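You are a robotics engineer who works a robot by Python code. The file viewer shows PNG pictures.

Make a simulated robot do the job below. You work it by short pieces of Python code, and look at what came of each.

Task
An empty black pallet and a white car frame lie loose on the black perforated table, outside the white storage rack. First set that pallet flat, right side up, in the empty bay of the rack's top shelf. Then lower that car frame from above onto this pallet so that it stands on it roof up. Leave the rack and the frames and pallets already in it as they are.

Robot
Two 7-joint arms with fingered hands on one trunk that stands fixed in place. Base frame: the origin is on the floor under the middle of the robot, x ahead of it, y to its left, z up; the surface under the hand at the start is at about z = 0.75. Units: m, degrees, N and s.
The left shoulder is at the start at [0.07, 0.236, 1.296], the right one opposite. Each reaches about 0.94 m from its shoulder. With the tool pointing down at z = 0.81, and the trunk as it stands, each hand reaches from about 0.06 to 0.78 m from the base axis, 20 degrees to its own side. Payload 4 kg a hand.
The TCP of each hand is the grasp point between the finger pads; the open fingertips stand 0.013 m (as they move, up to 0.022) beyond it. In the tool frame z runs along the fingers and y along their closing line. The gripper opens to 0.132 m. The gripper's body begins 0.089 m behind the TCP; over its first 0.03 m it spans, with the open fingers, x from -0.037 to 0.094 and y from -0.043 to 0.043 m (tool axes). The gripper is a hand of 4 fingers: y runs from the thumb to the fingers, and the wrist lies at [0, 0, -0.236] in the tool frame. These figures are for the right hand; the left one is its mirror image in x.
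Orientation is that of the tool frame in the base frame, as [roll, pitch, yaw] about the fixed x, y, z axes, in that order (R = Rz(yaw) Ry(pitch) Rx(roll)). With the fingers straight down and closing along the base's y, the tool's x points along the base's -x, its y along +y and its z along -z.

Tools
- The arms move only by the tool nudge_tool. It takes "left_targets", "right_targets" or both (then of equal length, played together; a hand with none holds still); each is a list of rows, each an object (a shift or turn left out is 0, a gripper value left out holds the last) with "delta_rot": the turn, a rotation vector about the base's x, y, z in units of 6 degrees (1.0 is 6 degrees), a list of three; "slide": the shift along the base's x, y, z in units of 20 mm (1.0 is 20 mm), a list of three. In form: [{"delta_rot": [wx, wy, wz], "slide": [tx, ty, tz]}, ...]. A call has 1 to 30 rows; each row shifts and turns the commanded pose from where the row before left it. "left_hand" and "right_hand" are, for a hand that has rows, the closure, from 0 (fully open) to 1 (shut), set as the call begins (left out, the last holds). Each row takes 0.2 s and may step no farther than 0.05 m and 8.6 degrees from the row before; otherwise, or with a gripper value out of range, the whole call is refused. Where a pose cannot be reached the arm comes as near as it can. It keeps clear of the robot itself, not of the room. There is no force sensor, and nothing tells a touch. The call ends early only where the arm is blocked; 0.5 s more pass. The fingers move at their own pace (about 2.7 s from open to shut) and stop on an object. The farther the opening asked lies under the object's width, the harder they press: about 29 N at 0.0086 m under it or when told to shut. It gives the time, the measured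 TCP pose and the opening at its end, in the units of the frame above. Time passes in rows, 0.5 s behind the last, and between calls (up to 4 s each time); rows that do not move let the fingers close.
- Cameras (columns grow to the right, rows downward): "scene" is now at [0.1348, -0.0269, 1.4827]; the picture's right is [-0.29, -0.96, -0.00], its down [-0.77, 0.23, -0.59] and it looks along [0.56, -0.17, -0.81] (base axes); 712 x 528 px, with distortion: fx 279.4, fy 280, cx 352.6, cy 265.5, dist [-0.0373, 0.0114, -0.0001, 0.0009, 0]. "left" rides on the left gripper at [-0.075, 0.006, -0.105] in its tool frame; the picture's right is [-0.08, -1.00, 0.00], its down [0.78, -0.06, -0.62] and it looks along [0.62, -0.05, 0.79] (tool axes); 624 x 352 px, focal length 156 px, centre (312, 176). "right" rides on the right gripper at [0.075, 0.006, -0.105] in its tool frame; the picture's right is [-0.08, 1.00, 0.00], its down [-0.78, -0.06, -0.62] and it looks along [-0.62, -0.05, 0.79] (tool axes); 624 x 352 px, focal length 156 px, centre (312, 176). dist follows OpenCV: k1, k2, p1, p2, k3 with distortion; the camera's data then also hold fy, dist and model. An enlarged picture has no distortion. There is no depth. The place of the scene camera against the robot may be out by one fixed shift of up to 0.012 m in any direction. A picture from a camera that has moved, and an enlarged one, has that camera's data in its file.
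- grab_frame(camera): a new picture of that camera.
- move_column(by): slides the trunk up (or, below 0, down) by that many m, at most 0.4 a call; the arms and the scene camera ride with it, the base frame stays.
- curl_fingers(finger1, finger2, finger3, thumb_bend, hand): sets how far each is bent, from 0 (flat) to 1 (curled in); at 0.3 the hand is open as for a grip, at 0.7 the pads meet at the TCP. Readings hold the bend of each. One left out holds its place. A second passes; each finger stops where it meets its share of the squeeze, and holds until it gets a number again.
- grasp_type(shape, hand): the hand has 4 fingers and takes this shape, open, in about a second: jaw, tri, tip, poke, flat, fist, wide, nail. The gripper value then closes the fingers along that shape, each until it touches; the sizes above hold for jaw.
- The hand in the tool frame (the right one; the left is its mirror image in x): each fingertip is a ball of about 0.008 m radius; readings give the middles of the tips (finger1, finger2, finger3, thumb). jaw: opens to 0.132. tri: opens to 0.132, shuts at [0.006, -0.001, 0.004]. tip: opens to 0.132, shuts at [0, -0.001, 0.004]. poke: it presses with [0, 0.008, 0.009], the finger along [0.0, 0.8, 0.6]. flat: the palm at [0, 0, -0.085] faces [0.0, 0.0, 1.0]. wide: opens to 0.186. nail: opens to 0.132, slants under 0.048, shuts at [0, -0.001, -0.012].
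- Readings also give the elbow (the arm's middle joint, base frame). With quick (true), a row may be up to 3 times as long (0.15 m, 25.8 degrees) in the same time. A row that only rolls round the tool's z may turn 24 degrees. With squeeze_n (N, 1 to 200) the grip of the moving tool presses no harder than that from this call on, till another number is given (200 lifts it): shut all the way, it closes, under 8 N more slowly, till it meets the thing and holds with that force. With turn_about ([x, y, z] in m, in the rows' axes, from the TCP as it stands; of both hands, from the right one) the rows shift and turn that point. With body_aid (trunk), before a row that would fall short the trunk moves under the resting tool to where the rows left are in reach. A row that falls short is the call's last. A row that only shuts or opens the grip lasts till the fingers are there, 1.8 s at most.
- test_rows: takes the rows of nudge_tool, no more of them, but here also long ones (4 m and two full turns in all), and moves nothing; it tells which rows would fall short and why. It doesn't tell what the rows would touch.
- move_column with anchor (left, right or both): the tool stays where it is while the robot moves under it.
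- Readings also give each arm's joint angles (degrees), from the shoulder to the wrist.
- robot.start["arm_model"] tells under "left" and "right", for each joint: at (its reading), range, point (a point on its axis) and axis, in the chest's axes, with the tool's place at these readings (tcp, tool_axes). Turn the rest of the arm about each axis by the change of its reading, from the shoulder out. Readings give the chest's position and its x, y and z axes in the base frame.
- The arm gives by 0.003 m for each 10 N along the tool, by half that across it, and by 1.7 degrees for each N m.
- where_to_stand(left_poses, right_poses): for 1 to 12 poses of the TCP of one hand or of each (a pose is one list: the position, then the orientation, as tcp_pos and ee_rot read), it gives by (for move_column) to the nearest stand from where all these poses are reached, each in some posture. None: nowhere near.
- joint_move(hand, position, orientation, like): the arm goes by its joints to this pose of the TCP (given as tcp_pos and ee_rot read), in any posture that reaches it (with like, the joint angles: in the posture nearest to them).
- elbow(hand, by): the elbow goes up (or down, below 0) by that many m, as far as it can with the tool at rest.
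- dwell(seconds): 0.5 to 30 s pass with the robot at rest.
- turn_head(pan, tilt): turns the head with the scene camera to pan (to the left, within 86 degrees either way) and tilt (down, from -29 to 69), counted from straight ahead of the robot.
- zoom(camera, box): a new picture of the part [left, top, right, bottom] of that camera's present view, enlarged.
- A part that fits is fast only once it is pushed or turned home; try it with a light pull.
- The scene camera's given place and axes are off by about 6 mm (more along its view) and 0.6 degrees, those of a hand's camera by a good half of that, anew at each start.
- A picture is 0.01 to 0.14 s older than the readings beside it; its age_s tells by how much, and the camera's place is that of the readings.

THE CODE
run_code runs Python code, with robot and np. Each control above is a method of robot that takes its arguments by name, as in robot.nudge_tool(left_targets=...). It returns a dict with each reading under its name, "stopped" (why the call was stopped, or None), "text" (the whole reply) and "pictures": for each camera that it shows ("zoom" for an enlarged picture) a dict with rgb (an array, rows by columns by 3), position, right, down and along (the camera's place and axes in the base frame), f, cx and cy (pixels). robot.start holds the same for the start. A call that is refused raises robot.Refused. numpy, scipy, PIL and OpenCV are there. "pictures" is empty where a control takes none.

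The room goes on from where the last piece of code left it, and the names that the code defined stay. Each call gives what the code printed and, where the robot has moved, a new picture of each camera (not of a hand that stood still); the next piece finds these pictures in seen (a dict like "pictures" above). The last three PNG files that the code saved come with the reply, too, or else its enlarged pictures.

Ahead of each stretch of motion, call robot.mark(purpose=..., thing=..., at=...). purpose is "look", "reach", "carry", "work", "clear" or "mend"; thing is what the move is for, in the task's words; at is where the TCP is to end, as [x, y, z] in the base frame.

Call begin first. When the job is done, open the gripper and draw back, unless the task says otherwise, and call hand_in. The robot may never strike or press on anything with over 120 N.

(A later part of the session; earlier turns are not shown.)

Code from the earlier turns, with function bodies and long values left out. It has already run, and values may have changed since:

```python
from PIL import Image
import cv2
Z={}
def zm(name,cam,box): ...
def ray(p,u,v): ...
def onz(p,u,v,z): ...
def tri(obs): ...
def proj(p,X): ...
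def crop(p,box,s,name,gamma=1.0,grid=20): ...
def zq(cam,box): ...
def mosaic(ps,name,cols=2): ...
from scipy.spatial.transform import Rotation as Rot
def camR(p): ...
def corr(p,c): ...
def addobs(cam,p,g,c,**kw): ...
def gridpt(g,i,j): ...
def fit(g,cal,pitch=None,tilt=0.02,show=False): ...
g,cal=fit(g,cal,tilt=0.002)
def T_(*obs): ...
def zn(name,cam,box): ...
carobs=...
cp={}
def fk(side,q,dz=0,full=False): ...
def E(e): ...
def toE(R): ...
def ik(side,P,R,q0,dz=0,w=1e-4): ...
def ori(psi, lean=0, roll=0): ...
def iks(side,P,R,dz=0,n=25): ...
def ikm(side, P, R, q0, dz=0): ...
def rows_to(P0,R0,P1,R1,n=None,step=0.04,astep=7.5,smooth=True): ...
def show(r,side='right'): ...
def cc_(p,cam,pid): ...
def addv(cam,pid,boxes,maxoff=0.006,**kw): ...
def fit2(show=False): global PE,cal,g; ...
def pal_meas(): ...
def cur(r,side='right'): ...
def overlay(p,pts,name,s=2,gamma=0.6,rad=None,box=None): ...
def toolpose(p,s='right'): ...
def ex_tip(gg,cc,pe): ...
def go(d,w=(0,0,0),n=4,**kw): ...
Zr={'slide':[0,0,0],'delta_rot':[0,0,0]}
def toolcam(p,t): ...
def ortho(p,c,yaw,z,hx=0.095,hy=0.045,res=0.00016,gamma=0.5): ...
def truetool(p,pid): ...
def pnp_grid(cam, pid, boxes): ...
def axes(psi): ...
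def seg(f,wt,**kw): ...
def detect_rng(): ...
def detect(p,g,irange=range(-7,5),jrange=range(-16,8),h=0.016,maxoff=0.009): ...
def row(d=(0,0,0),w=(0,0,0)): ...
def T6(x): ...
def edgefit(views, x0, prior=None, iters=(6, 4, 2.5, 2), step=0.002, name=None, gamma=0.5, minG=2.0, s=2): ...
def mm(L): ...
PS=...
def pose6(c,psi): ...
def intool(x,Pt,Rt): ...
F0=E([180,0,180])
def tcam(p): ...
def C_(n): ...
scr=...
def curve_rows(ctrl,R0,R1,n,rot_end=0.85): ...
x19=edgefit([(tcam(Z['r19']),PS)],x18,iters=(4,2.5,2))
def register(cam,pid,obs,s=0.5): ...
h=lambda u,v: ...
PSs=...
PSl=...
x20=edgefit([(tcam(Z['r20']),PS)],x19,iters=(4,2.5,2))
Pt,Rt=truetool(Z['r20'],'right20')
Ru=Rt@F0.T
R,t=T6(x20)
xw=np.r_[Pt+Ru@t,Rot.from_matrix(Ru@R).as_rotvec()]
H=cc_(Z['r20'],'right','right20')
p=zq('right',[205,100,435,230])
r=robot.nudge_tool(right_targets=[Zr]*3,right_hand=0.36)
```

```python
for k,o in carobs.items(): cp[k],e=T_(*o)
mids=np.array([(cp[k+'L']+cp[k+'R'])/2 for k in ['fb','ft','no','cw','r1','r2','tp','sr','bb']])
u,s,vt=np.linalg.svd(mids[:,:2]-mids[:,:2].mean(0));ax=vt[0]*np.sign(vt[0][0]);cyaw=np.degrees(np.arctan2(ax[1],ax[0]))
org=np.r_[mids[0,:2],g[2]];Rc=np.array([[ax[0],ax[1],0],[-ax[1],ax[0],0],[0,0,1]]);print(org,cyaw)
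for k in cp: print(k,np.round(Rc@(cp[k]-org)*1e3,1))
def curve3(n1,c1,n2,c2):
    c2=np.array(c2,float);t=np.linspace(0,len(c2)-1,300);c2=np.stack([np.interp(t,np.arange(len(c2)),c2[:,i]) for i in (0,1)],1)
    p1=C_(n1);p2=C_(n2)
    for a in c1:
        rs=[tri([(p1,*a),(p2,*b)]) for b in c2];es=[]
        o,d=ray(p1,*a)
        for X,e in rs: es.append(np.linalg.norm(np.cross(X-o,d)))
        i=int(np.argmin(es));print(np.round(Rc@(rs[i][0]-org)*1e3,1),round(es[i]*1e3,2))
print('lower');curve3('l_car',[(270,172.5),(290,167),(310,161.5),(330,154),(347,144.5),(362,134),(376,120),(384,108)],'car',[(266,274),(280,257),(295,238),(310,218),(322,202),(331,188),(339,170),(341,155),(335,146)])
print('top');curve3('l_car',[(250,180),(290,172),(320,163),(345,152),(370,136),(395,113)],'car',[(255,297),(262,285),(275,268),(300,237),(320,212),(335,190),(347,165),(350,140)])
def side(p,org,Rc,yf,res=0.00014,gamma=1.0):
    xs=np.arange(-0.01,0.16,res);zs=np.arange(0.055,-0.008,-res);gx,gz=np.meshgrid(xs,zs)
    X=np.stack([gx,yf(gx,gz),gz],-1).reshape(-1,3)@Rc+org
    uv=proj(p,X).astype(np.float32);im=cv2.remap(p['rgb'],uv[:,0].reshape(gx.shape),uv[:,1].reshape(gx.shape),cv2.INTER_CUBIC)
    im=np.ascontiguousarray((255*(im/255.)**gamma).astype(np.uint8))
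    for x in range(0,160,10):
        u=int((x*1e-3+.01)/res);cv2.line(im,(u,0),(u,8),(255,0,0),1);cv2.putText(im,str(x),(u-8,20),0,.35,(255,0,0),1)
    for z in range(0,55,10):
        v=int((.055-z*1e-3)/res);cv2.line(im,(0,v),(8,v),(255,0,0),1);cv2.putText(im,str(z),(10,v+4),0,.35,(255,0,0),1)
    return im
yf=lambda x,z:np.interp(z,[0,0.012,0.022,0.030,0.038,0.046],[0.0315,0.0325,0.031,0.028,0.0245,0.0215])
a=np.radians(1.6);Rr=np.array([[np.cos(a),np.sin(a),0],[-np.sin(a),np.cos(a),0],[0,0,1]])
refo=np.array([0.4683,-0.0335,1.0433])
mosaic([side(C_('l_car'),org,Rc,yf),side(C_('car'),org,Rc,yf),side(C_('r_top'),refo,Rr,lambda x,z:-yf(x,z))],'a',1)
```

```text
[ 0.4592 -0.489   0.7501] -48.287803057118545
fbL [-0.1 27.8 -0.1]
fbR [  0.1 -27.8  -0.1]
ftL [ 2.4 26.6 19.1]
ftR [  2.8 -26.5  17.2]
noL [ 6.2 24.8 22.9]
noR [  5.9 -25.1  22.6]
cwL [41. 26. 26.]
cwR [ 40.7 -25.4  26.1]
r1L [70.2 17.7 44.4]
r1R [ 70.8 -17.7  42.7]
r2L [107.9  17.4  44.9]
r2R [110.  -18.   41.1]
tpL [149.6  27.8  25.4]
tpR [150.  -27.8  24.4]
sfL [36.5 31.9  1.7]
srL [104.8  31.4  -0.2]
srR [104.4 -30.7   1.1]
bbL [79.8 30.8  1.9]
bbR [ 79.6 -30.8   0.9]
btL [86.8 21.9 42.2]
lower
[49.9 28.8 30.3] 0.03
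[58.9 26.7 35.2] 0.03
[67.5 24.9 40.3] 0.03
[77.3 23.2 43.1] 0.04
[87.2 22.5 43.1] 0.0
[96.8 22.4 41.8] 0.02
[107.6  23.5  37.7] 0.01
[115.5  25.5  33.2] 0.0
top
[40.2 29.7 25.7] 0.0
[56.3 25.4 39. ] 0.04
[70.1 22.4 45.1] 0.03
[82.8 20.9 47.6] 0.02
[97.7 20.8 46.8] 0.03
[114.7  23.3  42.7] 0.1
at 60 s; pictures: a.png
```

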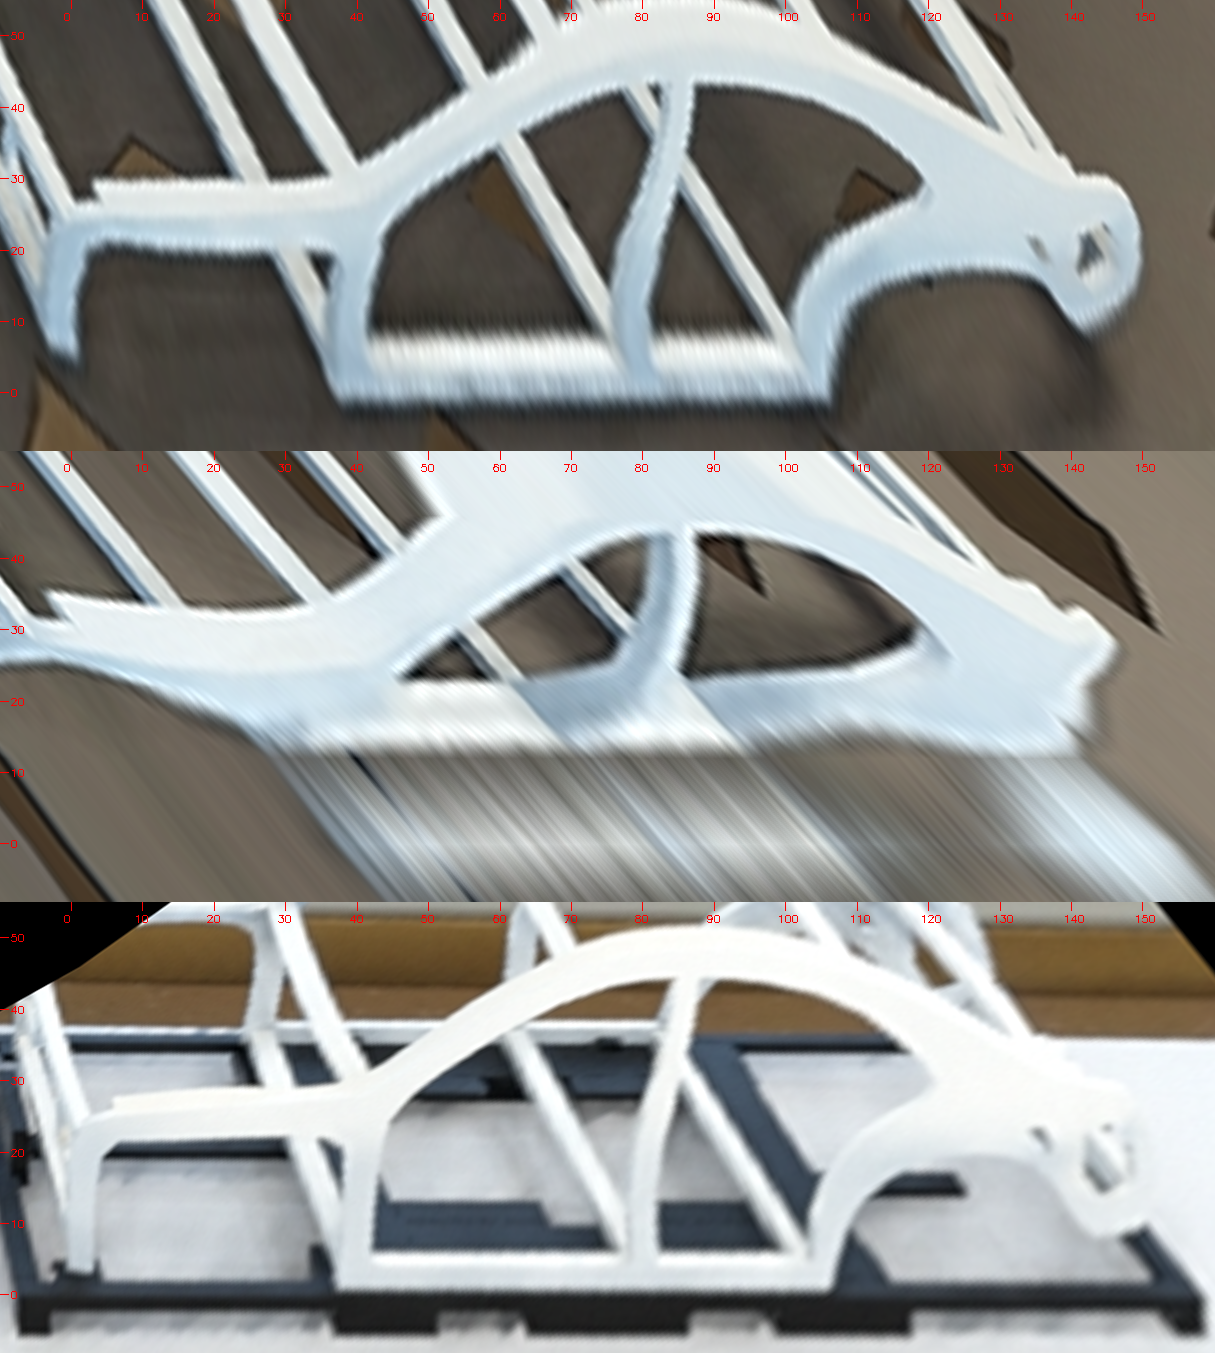

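```python
from scipy.interpolate import PchipInterpolator as PI
from scipy.optimize import minimize
from scipy.spatial import cKDTree
lowE=np.array([[43,30.3,24.5],[49.9,28.8,30.0],[58.9,26.7,35.6],[67.5,24.9,40.0],[77.3,23.2,43.0],[87.2,22.5,43.3],[96.8,22.4,41.8],[107.6,23.5,37.8],[115.5,25.5,33.0],[120,27,29]])
topE=np.array([[38,30,26],[45,28.6,31],[56.3,25.4,39],[70.1,22.4,45.1],[82.8,20.9,47.6],[97.7,20.8,46.8],[114.7,23.3,41.5],[125,26,35],[135,28,29]])
def dens(P,n=200):
    P=np.array(P,float);s=np.r_[0,np.cumsum(np.linalg.norm(np.diff(P,axis=0),axis=1))];return PI(s,P)(np.linspace(0,s[-1],n))
Lo=dens(lowE,300);To=dens(topE,300)
To2=To[cKDTree(To).query(Lo)[1]]
rail=np.vstack([Lo*(1-a)+To2*a for a in (0,.33,.66,1)]+[Lo-[0,2.5,0]])
pil=dens([[85.5,22.6,43],[84.3,24.8,37],[82.5,28,30],[80,31,22],[78.7,32.5,13],[79.7,31.5,2]],120)
pillar=np.vstack([pil+[d,0,0] for d in (-1.8,0,1.8)])
apost=np.vstack([dens([[40+d,30.2,24],[39.7+d,31.5,12],[39.5+d,31.7,2]],60) for d in (-2,2)])
rwin=dens([[120,27,29],[114,29.5,24.5],[107,31,20],[102,32,12],[103,31.5,2]],80)
half=np.vstack([rail,pillar,apost,rwin]);cloud=np.vstack([half,half*[1,-1,1]]);KT=cKDTree(cloud)
rf,rt=8.2,9.3
def hand_geom(xc,zc,lean,roll,ys,yaw=0):
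    Rh=ori(yaw,lean,roll)@F0.T   # upright hand frame in the car frame
    cs=[];rs=[];ids=[]
    for i,(x,y,z,r,sl) in enumerate([(-23.2,ys[0],-5,rf,45),(0,ys[1],-5,rf,48),(23.2,ys[2],-5,rf,48),(0,ys[3],-4,rt,35)]):
        for t in (0,3,6,9,12):
            cs.append([x,y+np.sign(y)*t*np.sin(np.radians(sl)),z+t*np.cos(np.radians(sl))]);rs.append(r);ids.append(i)
    cs=np.array(cs)@Rh.T;o=np.array([xc,0,zc])-Rh@np.array([0,0,-5.])
    return cs+o,np.array(rs),np.array(ids),o
def touch(xc,zc,lean,roll):
    ys=[45,45,45,-45.];info=[]
    for i in range(4):
        for y in np.arange(45,15,-0.1):
            ys[i]=y*(1 if i<3 else -1);cs,rs,ids,o=hand_geom(xc,zc,lean,roll,ys);m=ids==i
            d,j=KT.query(cs[m]);k=np.argmin(d-rs[m])
            if (d-rs[m])[k]<=0: n=(cloud[j[k]]-cs[m][k])/d[k];info.append(np.round(n,2));break
    return np.array(ys),info
com=np.array([76,0,22.])
def hang(cs,rs,ids,tilt=(0,0),x0=None):
    gv=np.array([tilt[0],tilt[1],1.])
    def pen(x):
        R=Rot.from_rotvec(x[3:]/40).as_matrix();c=(cs-com-x[:3])@R+com
        p=np.maximum(0,rs-KT.query(c)[0]);return np.array([p[ids==i].max() for i in range(4)])
    Ef=lambda x:0.15*gv@x[:3]+0.5*0.7*(pen(x)**2).sum()
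    x=np.zeros(6) if x0 is None else x0.copy()
    for _ in range(12):
        s=minimize(Ef,x,method='L-BFGS-B',bounds=[(a-1,a+1) for a in x],options=dict(eps=0.02));x=s.x
    return np.round(x[:3],1),np.round(np.degrees(x[3:]/40),1),np.round(pen(x),2)
for xc,zc,lean,roll in [(73,32,14,-3),(75,32,14,-3),(75,33,14,-1),(77,33,13,-1),(77,33,13,-3),(78,34,12,0)]:
    ys,info=touch(xc,zc,lean,roll);print((xc,zc,lean,roll),ys,*info)
    y2=ys-np.sign(ys)*1.0
    if ys[1]<ys[2]-2: y2[1]=ys[1]
    cs,rs,ids,o=hand_geom(xc,zc,lean,roll,y2)
    for tl in [(0,0),(0.15,0),(-0.15,0),(0,0.15),(0,-0.15)]: print('    ',tl,*hang(cs,rs,ids,tl))
```

```text
(73, 32, 14, -3) [ 35.8  33.4  28.3 -31.2] [-0.49 -0.78  0.4 ] [ 0.75 -0.47 -0.46] [ 0.17 -0.72  0.67] [-0.31  0.87  0.38]
     (0, 0) [-0.1 -1.   1. ] [-1.4  1.  -0.3] [0.07 0.   0.21 0.45]
     (0.15, 0) [-0.2 -1.   0.7] [-1.2  0.4 -0.3] [0.2  0.07 0.21 0.6 ]
     (-0.15, 0) [-0.2 -0.9  0.8] [-1.2  1.  -0.5] [0.22 0.02 0.27 0.54]
     (0, 0.15) [-0.1 -1.   0.9] [-1.3  0.7 -0.4] [0.2  0.   0.18 0.52]
     (0, -0.15) [-0.1 -0.9  1. ] [-1.2  1.1 -0.4] [0.12 0.04 0.14 0.46]
(75, 32, 14, -3) [ 34.5  35.6  28.8 -33. ] [-0.53 -0.65  0.54] [ 0.49 -0.73 -0.49] [ 0.24 -0.77  0.59] [ 0.7   0.55 -0.46]
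     (0, 0) [-0.1 -1.  -0.9] [1.1 0.3 0.3] [0.   0.   0.24 0.46]
     (0.15, 0) [-0.1 -0.9 -1. ] [1.2 0.3 0. ] [0.06 0.   0.2  0.45]
     (-0.15, 0) [ 0.3 -0.9 -0.7] [1.  0.3 0.1] [0.15 0.   0.14 0.29]
     (0, 0.15) [ 0.1 -1.  -0.9] [0.9 0.3 0.1] [0.16 0.   0.21 0.41]
     (0, -0.15) [ 0.1 -0.8 -0.9] [1.3 0.3 0. ] [0.11 0.   0.14 0.37]
(75, 33, 14, -1) [ 35.8  33.7  29.9 -33.4] [-0.42 -0.84  0.34] [ 0.62 -0.62 -0.48] [ 0.16 -0.91  0.38] [ 0.67  0.6  -0.44]
     (0, 0) [ -1.7  -1.6 -12. ] [-5.1  0.9 -0.8] [0. 0. 0. 0.]
     (0.15, 0) [ -8.5  -1.4 -12. ] [-4.3  3.3  0.1] [0. 0. 0. 0.]
     (-0.15, 0) [  4.9  -1.8 -12. ] [-8.  -0.5 -3.5] [0. 0. 0. 0.]
     (0, 0.15) [ -2.3  -4.4 -12. ] [-11.1   0.3  -1.6] [0.   0.   0.   0.08]
     (0, -0.15) [ -3.4   0.5 -12. ] [-0.6 -3.2 -1.3] [0.02 0.   0.01 0.  ]
(77, 33, 13, -1) [ 35.   35.1  30.2 -35. ] [-0.48 -0.78  0.41] [ 0.38 -0.79 -0.48] [ 0.21 -0.92  0.33] [ 0.45  0.77 -0.45]
     (0, 0) [ -0.3  -1.5 -12. ] [-0.6  0.3  0.9] [0. 0. 0. 0.]
     (0.15, 0) [-10.4  -0.9 -12. ] [2.6 2.8 0.6] [0. 0. 0. 0.]
     (-0.15, 0) [ 11.2  -2.2 -12. ] [-5.7 -2.1 -1.4] [0. 0. 0. 0.]
     (0, 0.15) [ -1.   -5.8 -12. ] [-10.6  -0.5  -1.3] [0.   0.   0.   0.03]
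     (0, -0.15) [ -9.5   6.1 -12. ] [14.3 14.  -0.1] [0.02 0.04 0.   0.  ]
(77, 33, 13, -3) [ 34.1  36.   29.8 -34.2] [-0.51 -0.66  0.55] [ 0.3  -0.84 -0.45] [ 0.25 -0.87  0.43] [ 0.51  0.72 -0.47]
     (0, 0) [ -3.5  -2.8 -10.4] [-5.6  2.7  1.2] [0. 0. 0. 0.]
     (0.15, 0) [ -9.7  -2.4 -12. ] [-4.4  5.6  1.8] [0. 0. 0. 0.]
     (-0.15, 0) [  3.4  -3.1 -12. ] [-8.2  0.6  0.2] [0. 0. 0. 0.]
     (0, 0.15) [ -3.6  -5.7 -12. ] [-12.1   1.3   0.8] [0.   0.   0.   0.04]
     (0, -0.15) [-10.    1.9 -12. ] [3.6 7.6 4.5] [0. 0. 0. 0.]
(78, 34, 12, 0) [ 35.4  34.6  30.6 -35.3] [-0.4  -0.87  0.28] [ 0.35 -0.83 -0.44] [ 0.16 -0.97  0.17] [ 0.34  0.82 -0.46]
     (0, 0) [  0.9  -1.2 -12. ] [1.1 1.4 0.6] [0. 0. 0. 0.]
     (0.15, 0) [-10.   -0.9 -12. ] [2.  1.9 0.9] [0. 0. 0. 0.]
     (-0.15, 0) [ 12.   -1.4 -12. ] [-2.5 -0.  -0.3] [0. 0. 0. 0.]
     (0, 0.15) [ -1.3  -6.  -12. ] [-10.1  -0.3   0. ] [0.   0.   0.   0.03]
     (0, -0.15) [ -9.2   6.9 -12. ] [16.6 14.1  0.7] [0.01 0.   0.   0.  ]
at 60 s; pictures: none, as the robot has not moved
```

```python
def touch(xc,zc,lean,roll,yaw):
    ys=[45,45,45,-45.];info=[]
    for i in range(4):
        for y in np.arange(45,15,-0.1):
            ys[i]=y*(1 if i<3 else -1);cs,rs,ids,o=hand_geom(xc,zc,lean,roll,ys,yaw);m=ids==i
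            d,j=KT.query(cs[m]);k=np.argmin(d-rs[m])
            if (d-rs[m])[k]<=0: n=(cloud[j[k]]-cs[m][k])/d[k];info.append(np.round(n,2));break
    return np.array(ys),info
PK=cKDTree(np.vstack([pillar,pillar*[1,-1,1],apost,apost*[1,-1,1],rwin,rwin*[1,-1,1]]))
for cfg in [(71,31,14,-2,-7),(71,30,15,-3,-7),(71,31,15,-3,-5),(72,31,14,-2,-8),(72,30,14,-3,-8),(70,31,16,-2,-8),(72,31,14,0,-9),(72,29,14,-2,-9)]:
    xc,zc,lean,roll,yaw=cfg
    ys,info=touch(*cfg);y2=ys-np.sign(ys)*0.8;y2[1]=42
    cs,rs,ids,o=hand_geom(xc,zc,lean,roll,y2,yaw)
    print(cfg,ys,info[0],info[2],info[3],'post clearance',[round((PK.query(cs[ids==i])[0]-rs[ids==i]).min(),1) for i in range(4)])
    print('   centres',*np.round(cs[::5],1))
    for tl in [(0,0),(0.2,0),(-0.2,0),(0,0.2)]: print('    ',tl,*hang(cs,rs,ids,tl))
```

```text
(71, 31, 14, -2, -7) [ 31.8  36.3  31.2 -33.4] [-0.55 -0.63  0.56] [ 0.26 -0.69  0.67] [-0.43  0.76  0.48] post clearance [np.float64(3.0), np.float64(4.5), np.float64(3.4), np.float64(5.5)]
   centres [52.7 33.5 24.3] [76.5 41.6 29.6] [97.3 27.4 35.6] [ 66.5 -32.2  33.1]
     (0, 0) [-11.4  -2.9  -9.4] [-8.6  9.7  0.2] [0. 0. 0. 0.]
     (0.2, 0) [-12.   -2.7  -9.8] [-8.2  9.7  0.5] [0. 0. 0. 0.]
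     (-0.2, 0) [-8.9 -3.1 -9.4] [-9.3  5.8  0.4] [0.08 0.   0.   0.12]
     (0, 0.2) [-10.5  -4.2 -10.1] [-10.7   7.8  -1.2] [0.  0.  0.  0.1]
(71, 30, 15, -3, -7) [ 29.9  37.4  29.8 -33.3] [-0.54 -0.66  0.52] [ 0.28 -0.52  0.81] [-0.32  0.91  0.26] post clearance [np.float64(2.6), np.float64(3.8), np.float64(3.2), np.float64(5.5)]
   centres [52.7 31.5 22.5] [76.7 41.6 27.9] [97.2 26.  34.5] [ 66.4 -32.1  32.6]
     (0, 0) [-6.  -0.5 -3. ] [ 2.8  3.4 -6.1] [0.19 0.   0.13 0.32]
     (0.2, 0) [-6.7 -0.5 -3.6] [ 3.1  3.2 -6.2] [0.14 0.   0.26 0.58]
     (-0.2, 0) [-5.9 -0.5 -2.9] [ 2.8  2.9 -5.9] [0.17 0.   0.13 0.29]
     (0, 0.2) [-6.  -0.8 -3.1] [ 2.3  4.4 -6.2] [0.18 0.   0.14 0.35]
(71, 31, 15, -3, -5) [ 32.4  35.8  29.8 -33.1] [-0.58 -0.58  0.57] [ 0.22 -0.64  0.73] [-0.4   0.77  0.49] post clearance [np.float64(2.1), np.float64(4.6), np.float64(2.3), np.float64(4.8)]
   centres [51.9 33.4 23.4] [75.2 41.7 28.9] [96.2 26.9 35.5] [ 67.5 -32.   33.6]
     (0, 0) [-5.8 -0.7 -3.1] [ 1.6  2.9 -5. ] [0.14 0.   0.2  0.48]
     (0.2, 0) [-6.  -0.9 -3.2] [ 1.5  2.7 -4.8] [0.07 0.   0.26 0.57]
     (-0.2, 0) [-5.3 -0.9 -2.6] [ 1.2  2.1 -4.5] [0.12 0.   0.19 0.36]
     (0, 0.2) [-11.5  -3.2  -9.1] [-9.   8.8  0.9] [0.   0.   0.   0.06]
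(72, 31, 14, -2, -8) [ 30.2  37.1  32.2 -33.2] [-0.57 -0.5   0.65] [ 0.3  -0.74  0.6 ] [-0.43  0.75  0.51] post clearance [np.float64(4.0), np.float64(4.2), np.float64(5.1), np.float64(5.0)]
   centres [54.  32.2 24.4] [78.2 41.5 29.6] [98.9 27.9 35.5] [ 67.  -32.   33.1]
     (0, 0) [-12.   -3.5  -9.6] [-10.6   9.3   3.4] [0.   0.   0.   0.01]
     (0.2, 0) [-12.   -3.2  -9.4] [-9.2  7.3  2.6] [0. 0. 0. 0.]
     (-0.2, 0) [-11.4  -3.4  -9.5] [-10.4   7.9   3.6] [0.   0.   0.   0.06]
     (0, 0.2) [ -8.7  -5.8 -10.3] [-15.3   6.8   0.1] [0.   0.   0.   0.07]
(72, 30, 14, -3, -8) [ 28.7  38.   30.7 -33.2] [-0.54 -0.6   0.59] [ 0.34 -0.55  0.76] [-0.35  0.89  0.28] post clearance [np.float64(3.8), np.float64(3.5), np.float64(4.9), np.float64(5.0)]
   centres [53.9 30.7 23. ] [78.4 41.5 27.9] [98.8 26.4 34.1] [ 66.9 -31.9  32.6]
     (0, 0) [-5.6 -0.2 -2.9] [ 3.4  0.4 -5. ] [0.17 0.   0.1  0.41]
     (0.2, 0) [-5.9  0.  -3.1] [ 3.7  0.8 -5.3] [0.19 0.   0.18 0.41]
     (-0.2, 0) [-5.4 -0.1 -2.7] [ 3.3 -0.  -4.8] [0.2  0.   0.14 0.29]
     (0, 0.2) [-5.  -1.7 -2.5] [ 0.   5.  -5.2] [0.22 0.   0.1  0.4 ]
(70, 31, 16, -2, -8) [ 31.   36.1  32.1 -34.4] [-0.57 -0.55  0.61] [ 0.22 -0.76  0.61] [-0.4   0.83  0.39] post clearance [np.float64(2.6), np.float64(4.4), np.float64(2.9), np.float64(7.3)]
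   centres [52.4 33.  23.6] [76.2 41.5 29.6] [96.7 27.8 36.3] [ 64.7 -33.1  33.1]
     (0, 0) [-11.   -3.4 -10.7] [-10.4   9.3   2.1] [0. 0. 0. 0.]
     (0.2, 0) [-12.   -3.1 -10.6] [-9.2  9.7  2.1] [0. 0. 0. 0.]
     (-0.2, 0) [ -8.   -3.4 -10.5] [-11.7   5.7   2.1] [0.02 0.   0.   0.02]
     (0, 0.2) [ -9.9  -6.3 -10.8] [-13.4   5.5  -3.6] [0.   0.   0.   0.15]
(72, 31, 14, 0, -9) [ 30.5  36.6  33.5 -32.8] [-0.54 -0.6   0.59] [ 0.24 -0.85  0.47] [-0.36  0.86  0.35] post clearance [np.float64(4.6), np.float64(4.6), np.float64(5.6), np.float64(4.8)]
   centres [54.4 32.9 25.4] [78.6 41.5 31. ] [99.3 28.8 36.6] [ 66.8 -31.6  32. ]
     (0, 0) [-11.5  -2.5 -10.3] [-9.8  7.7  4.3] [0. 0. 0. 0.]
     (0.2, 0) [-12.   -2.5 -10.2] [-9.1  7.   3.6] [0. 0. 0. 0.]
     (-0.2, 0) [-10.2  -2.6 -10.2] [-9.8  5.7  3.6] [0.08 0.   0.   0.1 ]
     (0, 0.2) [ -7.4  -5.4 -10.7] [-14.7   5.7  -1.9] [0.   0.   0.   0.13]
(72, 29, 14, -2, -9) [ 27.6  38.3  30.6 -32.7] [-0.58 -0.5   0.65] [ 0.37 -0.48  0.8 ] [-0.39  0.82  0.41] post clearance [np.float64(4.0), np.float64(3.3), np.float64(5.3), np.float64(4.6)]
   centres [54.2 29.9 22.5] [78.9 41.4 27.6] [99.1 25.9 33.6] [ 66.5 -31.4  31. ]
     (0, 0) [-4.2 -1.3 -1.8] [ 1.1  0.3 -3.9] [0.12 0.   0.11 0.31]
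     (0.2, 0) [-4.2 -1.7 -1.9] [ 0.6  2.1 -4.4] [0.13 0.   0.1  0.38]
     (-0.2, 0) [-4.  -1.6 -1.7] [ 0.5  1.8 -4.2] [0.16 0.   0.1  0.23]
     (0, 0.2) [-4.1 -2.1 -2. ] [-0.1  3.8 -4.8] [0.2  0.   0.05 0.37]
at 60 s; pictures: none, as the robot has not moved
```

```python
def hang2(cs,rs,ids,tilt=(0,0)):
    gv=np.array([tilt[0],tilt[1],1.])
    def pen(x):
        R=Rot.from_rotvec(x[3:]/40).as_matrix();c=(cs-com-x[:3])@R+com
        p=np.maximum(0,rs-KT.query(c)[0]);return np.array([p[ids==i].max() for i in range(4)])
    Ef=lambda x:0.15*gv@x[:3]+0.5*0.7*(pen(x)**2).sum()
    x=np.zeros(6)
    for _ in range(14):
        x=minimize(Ef,x,method='SLSQP',bounds=[(a-1,a+1) for a in x],options=dict(eps=0.01,maxiter=60,ftol=1e-7)).x
    return x,pen(x)
def settle(cfg,ys):
    xc,zc,lean,roll,yaw=cfg
    cs,rs,ids,o=hand_geom(xc,zc,lean,roll,ys,yaw);x,p=hang2(cs,rs,ids)
    R=Rot.from_rotvec(x[3:]/40).as_matrix()
    Rh=R.T@ori(yaw,lean,roll)@F0.T;o2=R.T@(o-com-x[:3])+com;c2=(cs-com-x[:3])@R+com
    e=Rot.from_matrix(Rh).as_euler('ZYX',degrees=True)
    return x,p,o2,(e[0],-e[1],e[2]),c2
for cfg,ys in [((73,29,14,-2,-4),[30,42,27,-30]),((73,29,14,-2,-4),[30,35,27,-30]),((73,28,14,-2,-4),[28,35,26,-29]),((73,28,14,-2,-4),[28,33,25,-28]),((73,28,14,-2,-5),[27,36,26,-28]),((73,27,14,-2,-5),[26,36,24,-27])]:
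    x,p,o2,e,c2=settle(cfg,ys)
    print(cfg,ys,'moved',np.round(x[:3],1),np.round(np.degrees(x[3:]/40),1),'pen',np.round(p,2),'\n   TCP',np.round(o2,1),'yaw,lean,roll',np.round(e,1),'centres',*np.round(c2[::5],1))
```

```text
(73, 29, 14, -2, -4) [30, 42, 27, -30] moved [-1.7  0.8 -1. ] [ 2.9  0.4 -1.3] pen [0.1  0.   0.19 0.33] 
   TCP [73.4  0.  34.8] yaw,lean,roll [-1.9 14.6 -5. ] centres [53.9 30.1 21.6] [77.  41.3 26.5] [98.6 25.6 33.6] [ 72.7 -30.2  33.5]
(73, 29, 14, -2, -4) [30, 35, 27, -30] moved [-0.6 -1.6  0. ] [-1.2  1.9 -1.4] pen [0.09 0.02 0.11 0.44] 
   TCP [72.   1.5 33.7] yaw,lean,roll [-2.9 15.8 -0.6] centres [52.7 32.5 22.3] [75.2 36.4 28.6] [97.1 27.3 35. ] [ 71.5 -28.5  30.2]
(73, 28, 14, -2, -4) [28, 35, 26, -29] moved [-0.5 -2.2  0.8] [-2.9  2.9 -0.9] pen [0.08 0.03 0.11 0.43] 
   TCP [71.7  1.9 32. ] yaw,lean,roll [-4.  16.7  1.2] centres [52.8 31.4 21.1] [75.4 36.8 27.9] [97.  26.3 34.4] [ 71.  -27.   27.5]
(73, 28, 14, -2, -4) [28, 33, 25, -28] moved [-0.2 -3.3  2. ] [-5.2  5.1 -2.5] pen [0.06 0.   0.08 0.24] 
   TCP [71.1  2.6 30.7] yaw,lean,roll [-3.1 18.8  3.7] centres [51.7 32.  20.2] [73.8 35.8 28. ] [95.5 26.6 35. ] [ 71.4 -25.1  25.2]
(73, 28, 14, -2, -5) [27, 36, 26, -28] moved [-1.  -2.   1.5] [-3.1  2.2 -1.1] pen [0.13 0.   0.13 0.56] 
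   TCP [72.4  1.7 31.4] yaw,lean,roll [-4.7 15.9  1.4] centres [53.6 30.5 20.8] [76.5 37.6 27.4] [98.  25.8 33.5] [ 71.4 -26.2  26.9]
(73, 27, 14, -2, -5) [26, 36, 24, -27] moved [-0.7 -2.3  2.3] [-4.   4.  -2.1] pen [0.05 0.   0.08 0.27] 
   TCP [71.9  1.9 29.4] yaw,lean,roll [-4.1 17.7  2.5] centres [52.9 29.6 18.7] [75.6 38.  26.2] [96.9 24.4 32.7] [ 71.6 -24.9  24.5]
at 60 s; pictures: none, as the robot has not moved
```

```python
GR=dict(t=np.array([72.5,0.7,34.0])*1e-3,yaw=-2.6,lean=15.3,roll=-2.5)
Pg=org+Rc.T@GR['t'];Rg=ori(cyaw+GR['yaw'],GR['lean'],GR['roll']);print(Pg,toE(Rg))
P0=np.array([0.6878,-0.0267,1.050]);R0=E([179.5,0.2,-179.9])
hov=Pg+[0,0,0.06]
P1=P0+[0,0,0.018]
rows,P=curve_rows([P1,[0.685,-0.03,1.13],[0.69,-0.30,1.15],[0.50,-0.54,1.02],hov],R0,Rg,22,rot_end=0.9)
rows=[row((0,0,0.006)),row((0,0,0.012))]+rows
print(P)
t=robot.test_rows(right_targets=rows+[row((0,0,-0.03))]*2) ;print(t['text'])
print(max(np.linalg.norm(x['slide'])*0.02 for x in rows))
```

```text
[ 0.5079 -0.5427  0.7841] [-177.5      15.3     129.1122]
[[ 0.6878 -0.0267  1.068 ]
 [ 0.6874 -0.0292  1.0766]
 [ 0.6865 -0.0418  1.0892]
 [ 0.6841 -0.0663  1.1   ]
 [ 0.6793 -0.1012  1.1072]
 [ 0.673  -0.1366  1.1097]
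 [ 0.6652 -0.1718  1.109 ]
 [ 0.6563 -0.2065  1.1057]
 [ 0.6464 -0.2407  1.1002]
 [ 0.6355 -0.2742  1.0927]
 [ 0.6237 -0.3069  1.0833]
 [ 0.6113 -0.3388  1.0719]
 [ 0.5983 -0.3696  1.0585]
 [ 0.5849 -0.3993  1.0432]
 [ 0.5711 -0.4276  1.0256]
 [ 0.5574 -0.4543  1.0057]
 [ 0.5439 -0.4789  0.9832]
 [ 0.5313 -0.501   0.9577]
 [ 0.5202 -0.5197  0.929 ]
 [ 0.5119 -0.5336  0.8969]
 [ 0.5084 -0.5402  0.8709]
 [ 0.5077 -0.5423  0.8531]
 [ 0.5079 -0.5427  0.8441]]
every row is in reach
right fingertips at the last pose, as now bent (base frame): [[0.535, -0.495, 0.771], [0.548, -0.513, 0.777], [0.563, -0.53, 0.782], [0.468, -0.576, 0.783]]
0.03602363063423374
at 60 s; pictures: scene
```

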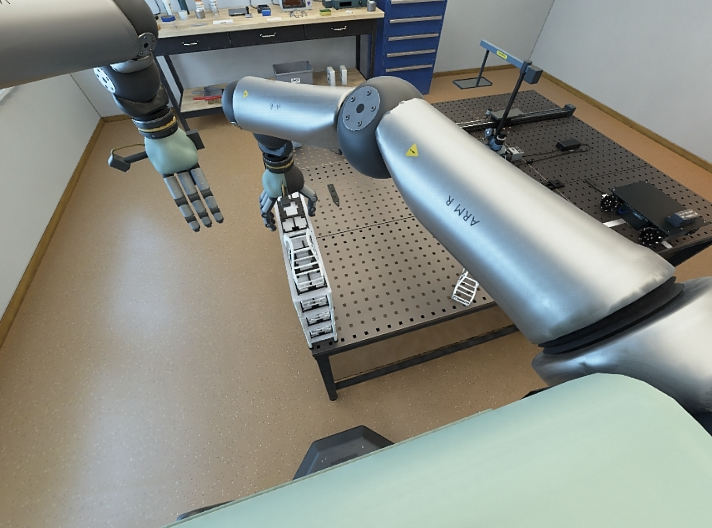

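```python
robot.mark(purpose='reach',thing='white car frame',at=list(map(float,hov)))
r=robot.nudge_tool(right_targets=rows);show(r);r22=r
ps=pnp_grid('right','right22',[[160,60,480,240],[0,60,300,230],[330,60,624,226],[200,150,420,274]])
Pt,Rt=truetool(ps[0],'right22');print(Pt,toE(Rt),'want',hov,toE(Rg))
Z['r22']=zq('right',[215,65,415,178]);crop(Z['r22'],(100,0,524,352),3,'a',1.0)
Z['l22']=zq('left',[255,168,375,236]);Z['s22']=zq('scene',[245,175,335,242])
crop(Z['l22'],(0,0,624,352),2,'b',0.8);crop(Z['s22'],(150,50,612,526),2,'c',0.8)
```

```text
stopped None t 66.1
  tcp_pos [0.508, -0.5418, 0.8452]
  ee_rot [-177.4, 15.2, 129.3]
  width 0.0848
  bend [0.44, 0.44, 0.44, 0.45]
  fingertips [[0.023, 0.0503, 0.0049], [-0.0005, 0.0498, 0.005], [-0.0231, 0.0512, 0.0053], [0.0004, -0.0522, 0.0036]]
  joint angles [83.8, 62.4, -122.7, 82.5, -49.3, -13.5, 72.3]
  elbow [0.2478, -0.5305, 1.3292]
  chest [0.005, -0.0025, 1.363] [[1.0, 0.0, -0.0041], [0.0, 1.0, 0.0014], [0.0041, -0.0014, 1.0]]
right22 129 rms 0.23669643657098927 [ 0.9281 -0.4644  0.6225] [-0.0071 -0.0804  0.0635]
[ 0.5098 -0.5414  0.845 ] [-177.5224   15.2468  129.2321] want [ 0.5079 -0.5427  0.8441] [-177.5      15.3     129.1122]
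at 66 s; pictures: scene, right, a.png, b.png, c.png
```

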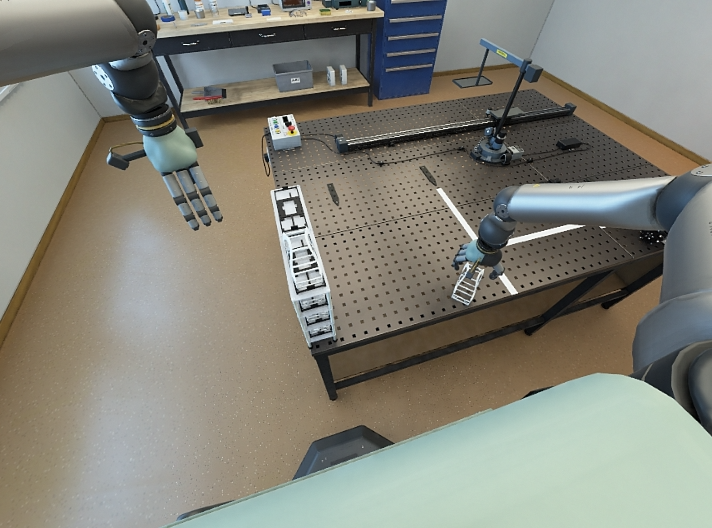

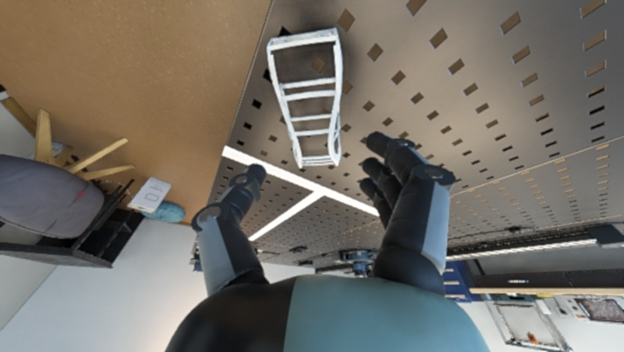

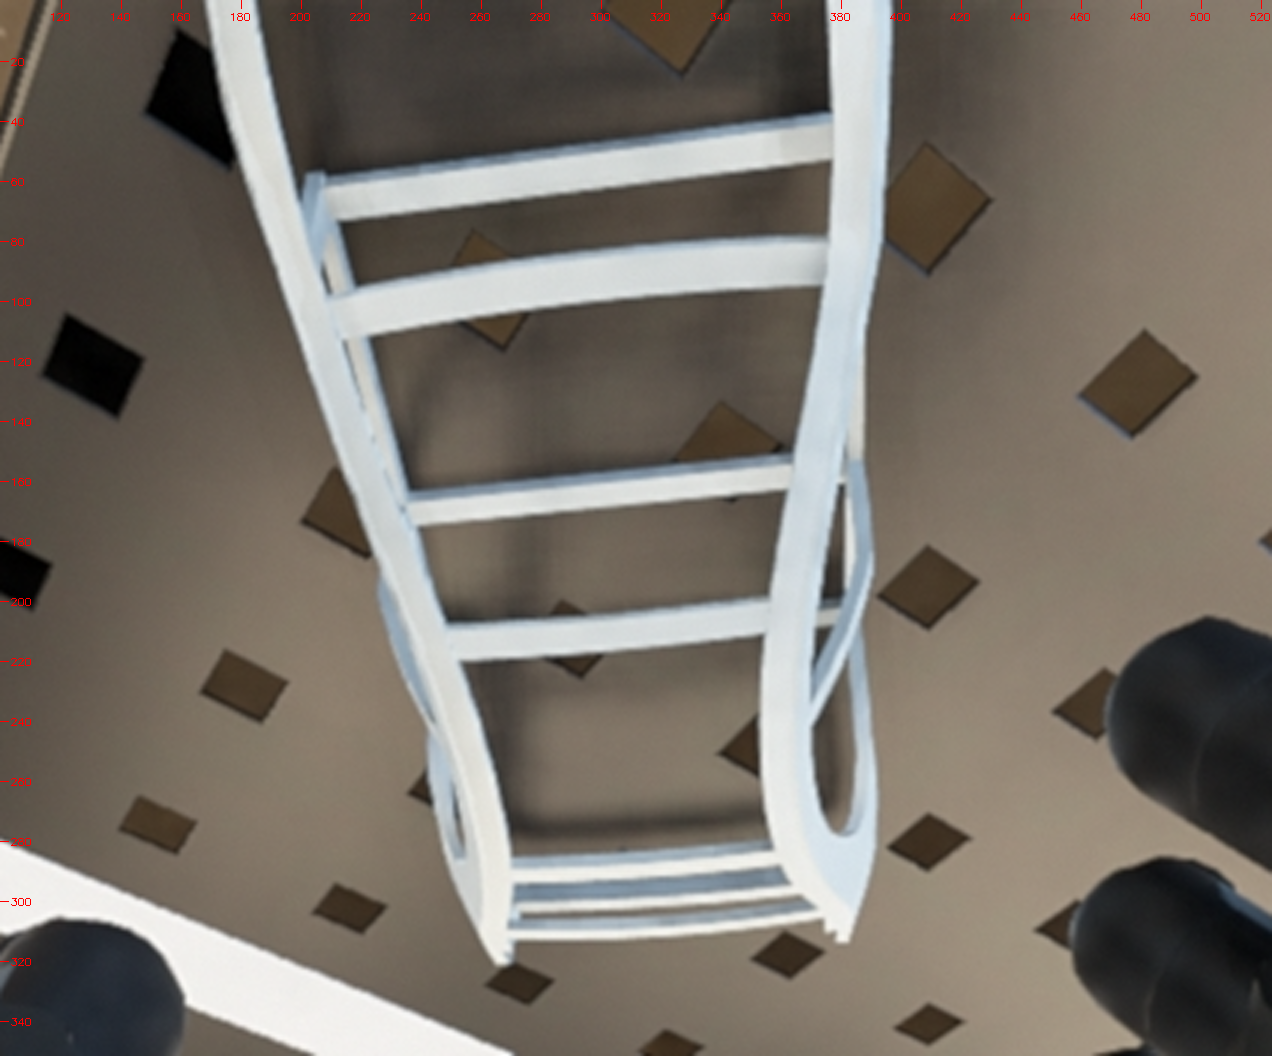

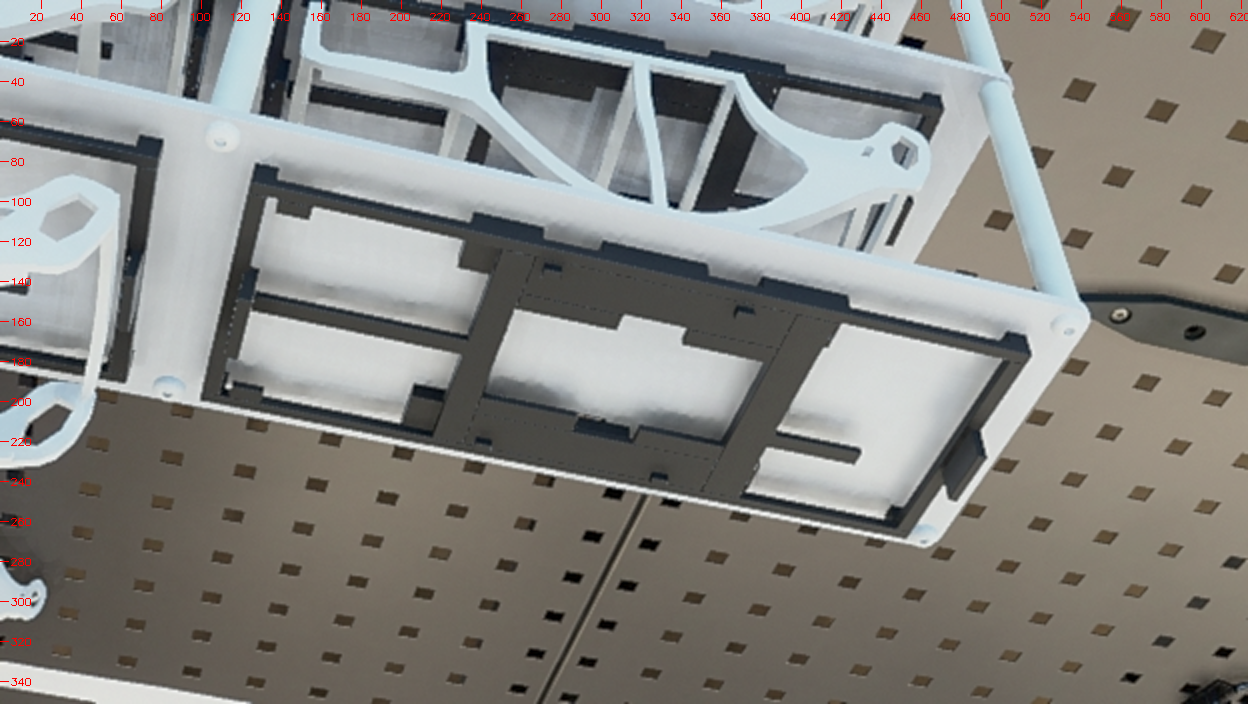

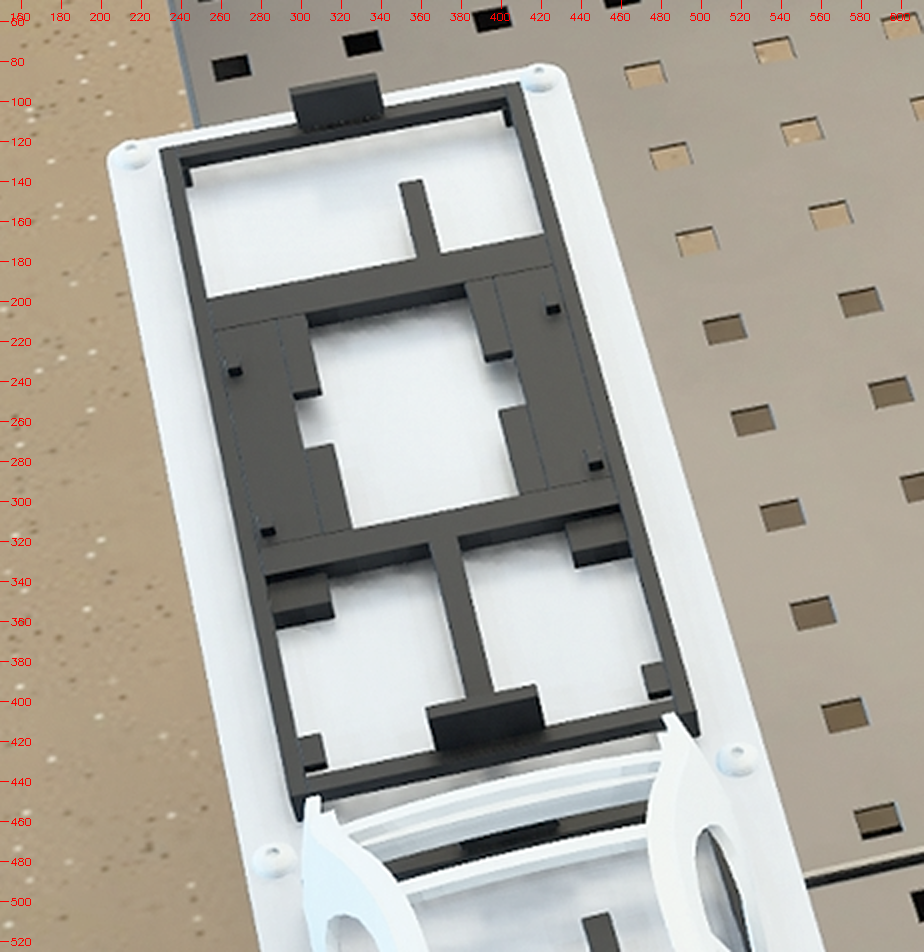

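```python
Z['r22w']=zq('right',[180,20,440,178])
def draw(p,curves,R,t,name=None,s=2,gamma=1.0,box=None,pts=None):
    im=np.ascontiguousarray(cv2.resize((255*(p['rgb']/255.)**gamma).astype(np.uint8),None,fx=s,fy=s,interpolation=cv2.INTER_CUBIC))
    for c in curves:
        uv=(proj(p,np.array(c)*1e-3@R.T+t)+.5)*s-.5
        cv2.polylines(im,[np.round(uv*16).astype(np.int32)],False,(255,0,0),1,cv2.LINE_AA,4)
    if pts is not None:
        for uv in (proj(p,np.array(pts)*1e-3@R.T+t)+.5)*s-.5: cv2.circle(im,tuple(np.round(uv*16).astype(int).tolist()),32,(0,160,0),-1,cv2.LINE_AA,4)
    if box: im=im[box[1]*s:box[3]*s,box[0]*s:box[2]*s]
    if name: Image.fromarray(im).save(name+'.png')
    return im
mir=np.array([1,-1,1])
cv_=[Lo,To,pil+[-1.8,0,0],np.array([[36.5,31.6,2.5],[105,31.6,2.5]])];cv_+= [c*mir for c in cv_]
kp=np.array([Rc@(v-org)*1e3 for v in cp.values()])
draw(cc_(Z['r22w'],'right','right22'),cv_,Rc.T,org,'a',s=4,box=(170,0,450,352),pts=kp)
```

```text
at 66 s; pictures: a.png
```

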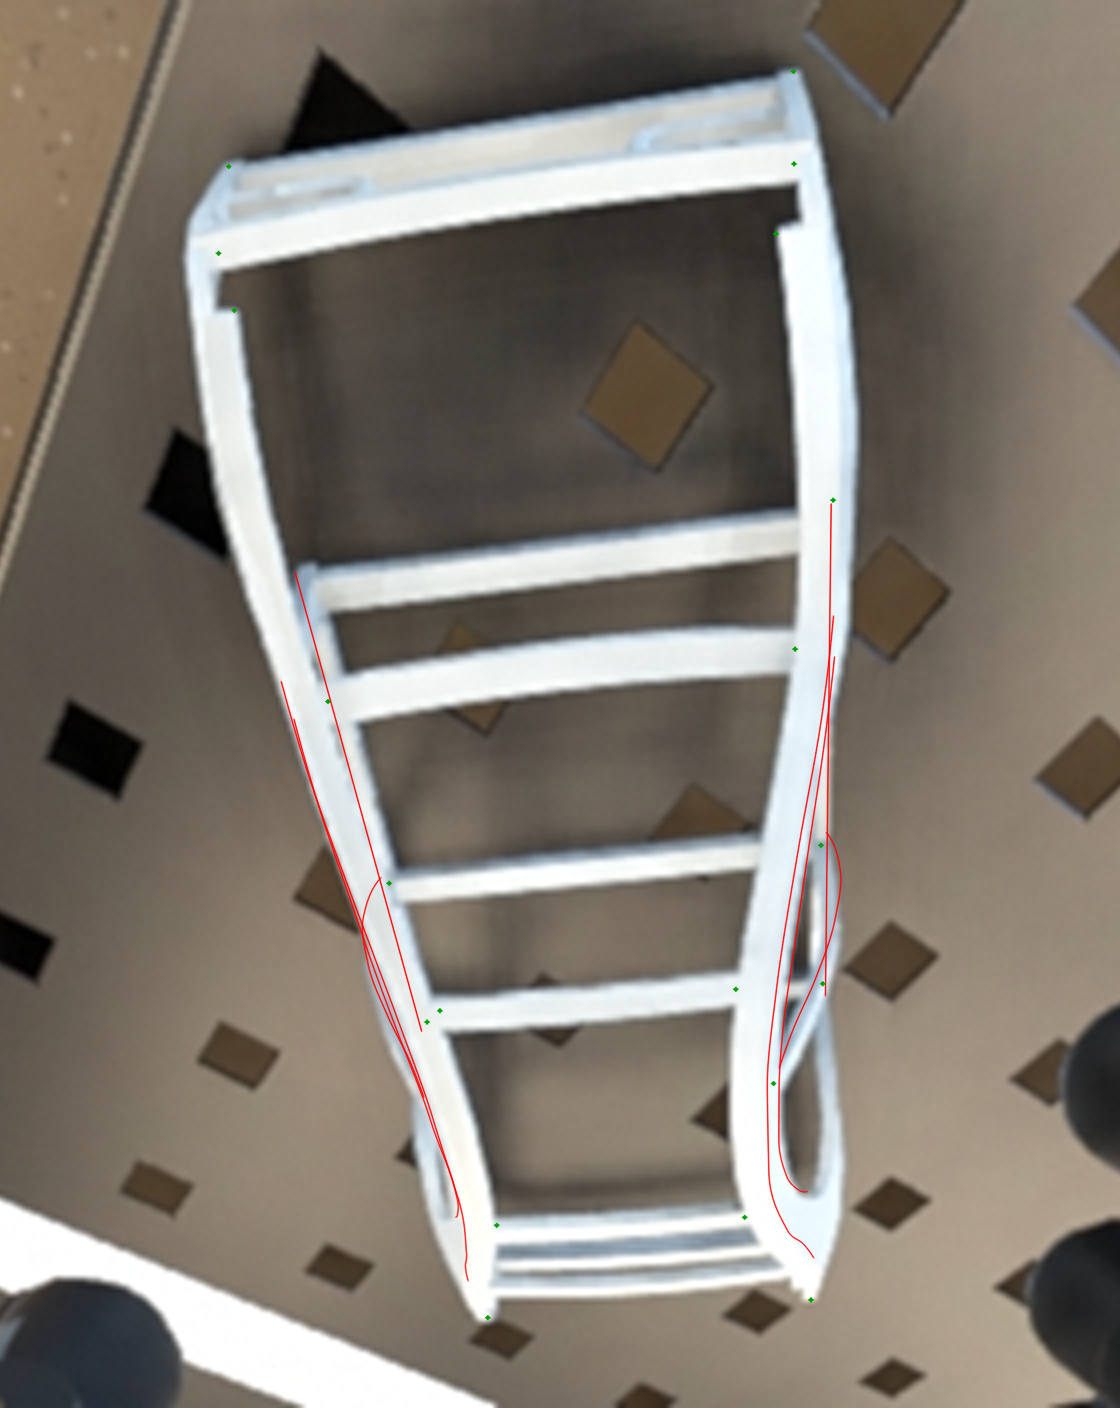

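```python
robot.mark(purpose='reach',thing='white car frame',at=list(map(float,Pg)))
r=go([-0.0015,-0.0011,-0.0607],(0,0,-0.1),n=6,right_hand=0.40);r23=r
ps=pnp_grid('right','right23',[[160,60,480,240],[0,60,300,230],[330,60,624,226],[200,150,420,274]])
Pt,Rt=truetool(ps[0],'right23');print(Pt,toE(Rt),'want',Pg,toE(Rg))
print('TCP in car frame',Rc@(Pt-org)*1e3)
Z['r23']=zq('right',[170,70,450,228])
draw(cc_(Z['r23'],'right','right23'),cv_,Rc.T,org,'a',s=3,box=(100,0,560,352),pts=kp,gamma=0.8)
Z['s23']=zq('scene',[420,245,510,312]);crop(Z['s23'],(100,50,612,500),2,'b',0.8)
```

```text
stopped None t 67.7
  tcp_pos [0.5074, -0.5434, 0.7826]
  ee_rot [-177.4, 15.1, 129.3]
  width 0.0811
  bend [0.45, 0.46, 0.45, 0.45]
  fingertips [[0.0231, 0.049, 0.0046], [0.0, 0.0468, 0.0048], [-0.0225, 0.0494, 0.0046], [0.0002, -0.0502, 0.0028]]
  joint angles [74.3, 57.2, -121.8, 73.6, -41.7, -12.0, 71.1]
  elbow [0.2676, -0.5156, 1.2907]
  chest [0.0048, -0.0027, 1.3628] [[1.0, 0.0, -0.004], [0.0, 1.0, 0.0015], [0.004, -0.0015, 1.0]]
right23 86 rms 0.23707095068759065 [1.1415 0.1052 0.2479] [0.0383 0.0097 0.0645]
[ 0.5081 -0.5439  0.7831] [-177.4783   15.1635  129.2587] want [ 0.5079 -0.5427  0.7841] [-177.5      15.3     129.1122]
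TCP in car frame [73.4967 -0.018  33.034 ]
at 68 s; pictures: scene, right, a.png, b.png
```

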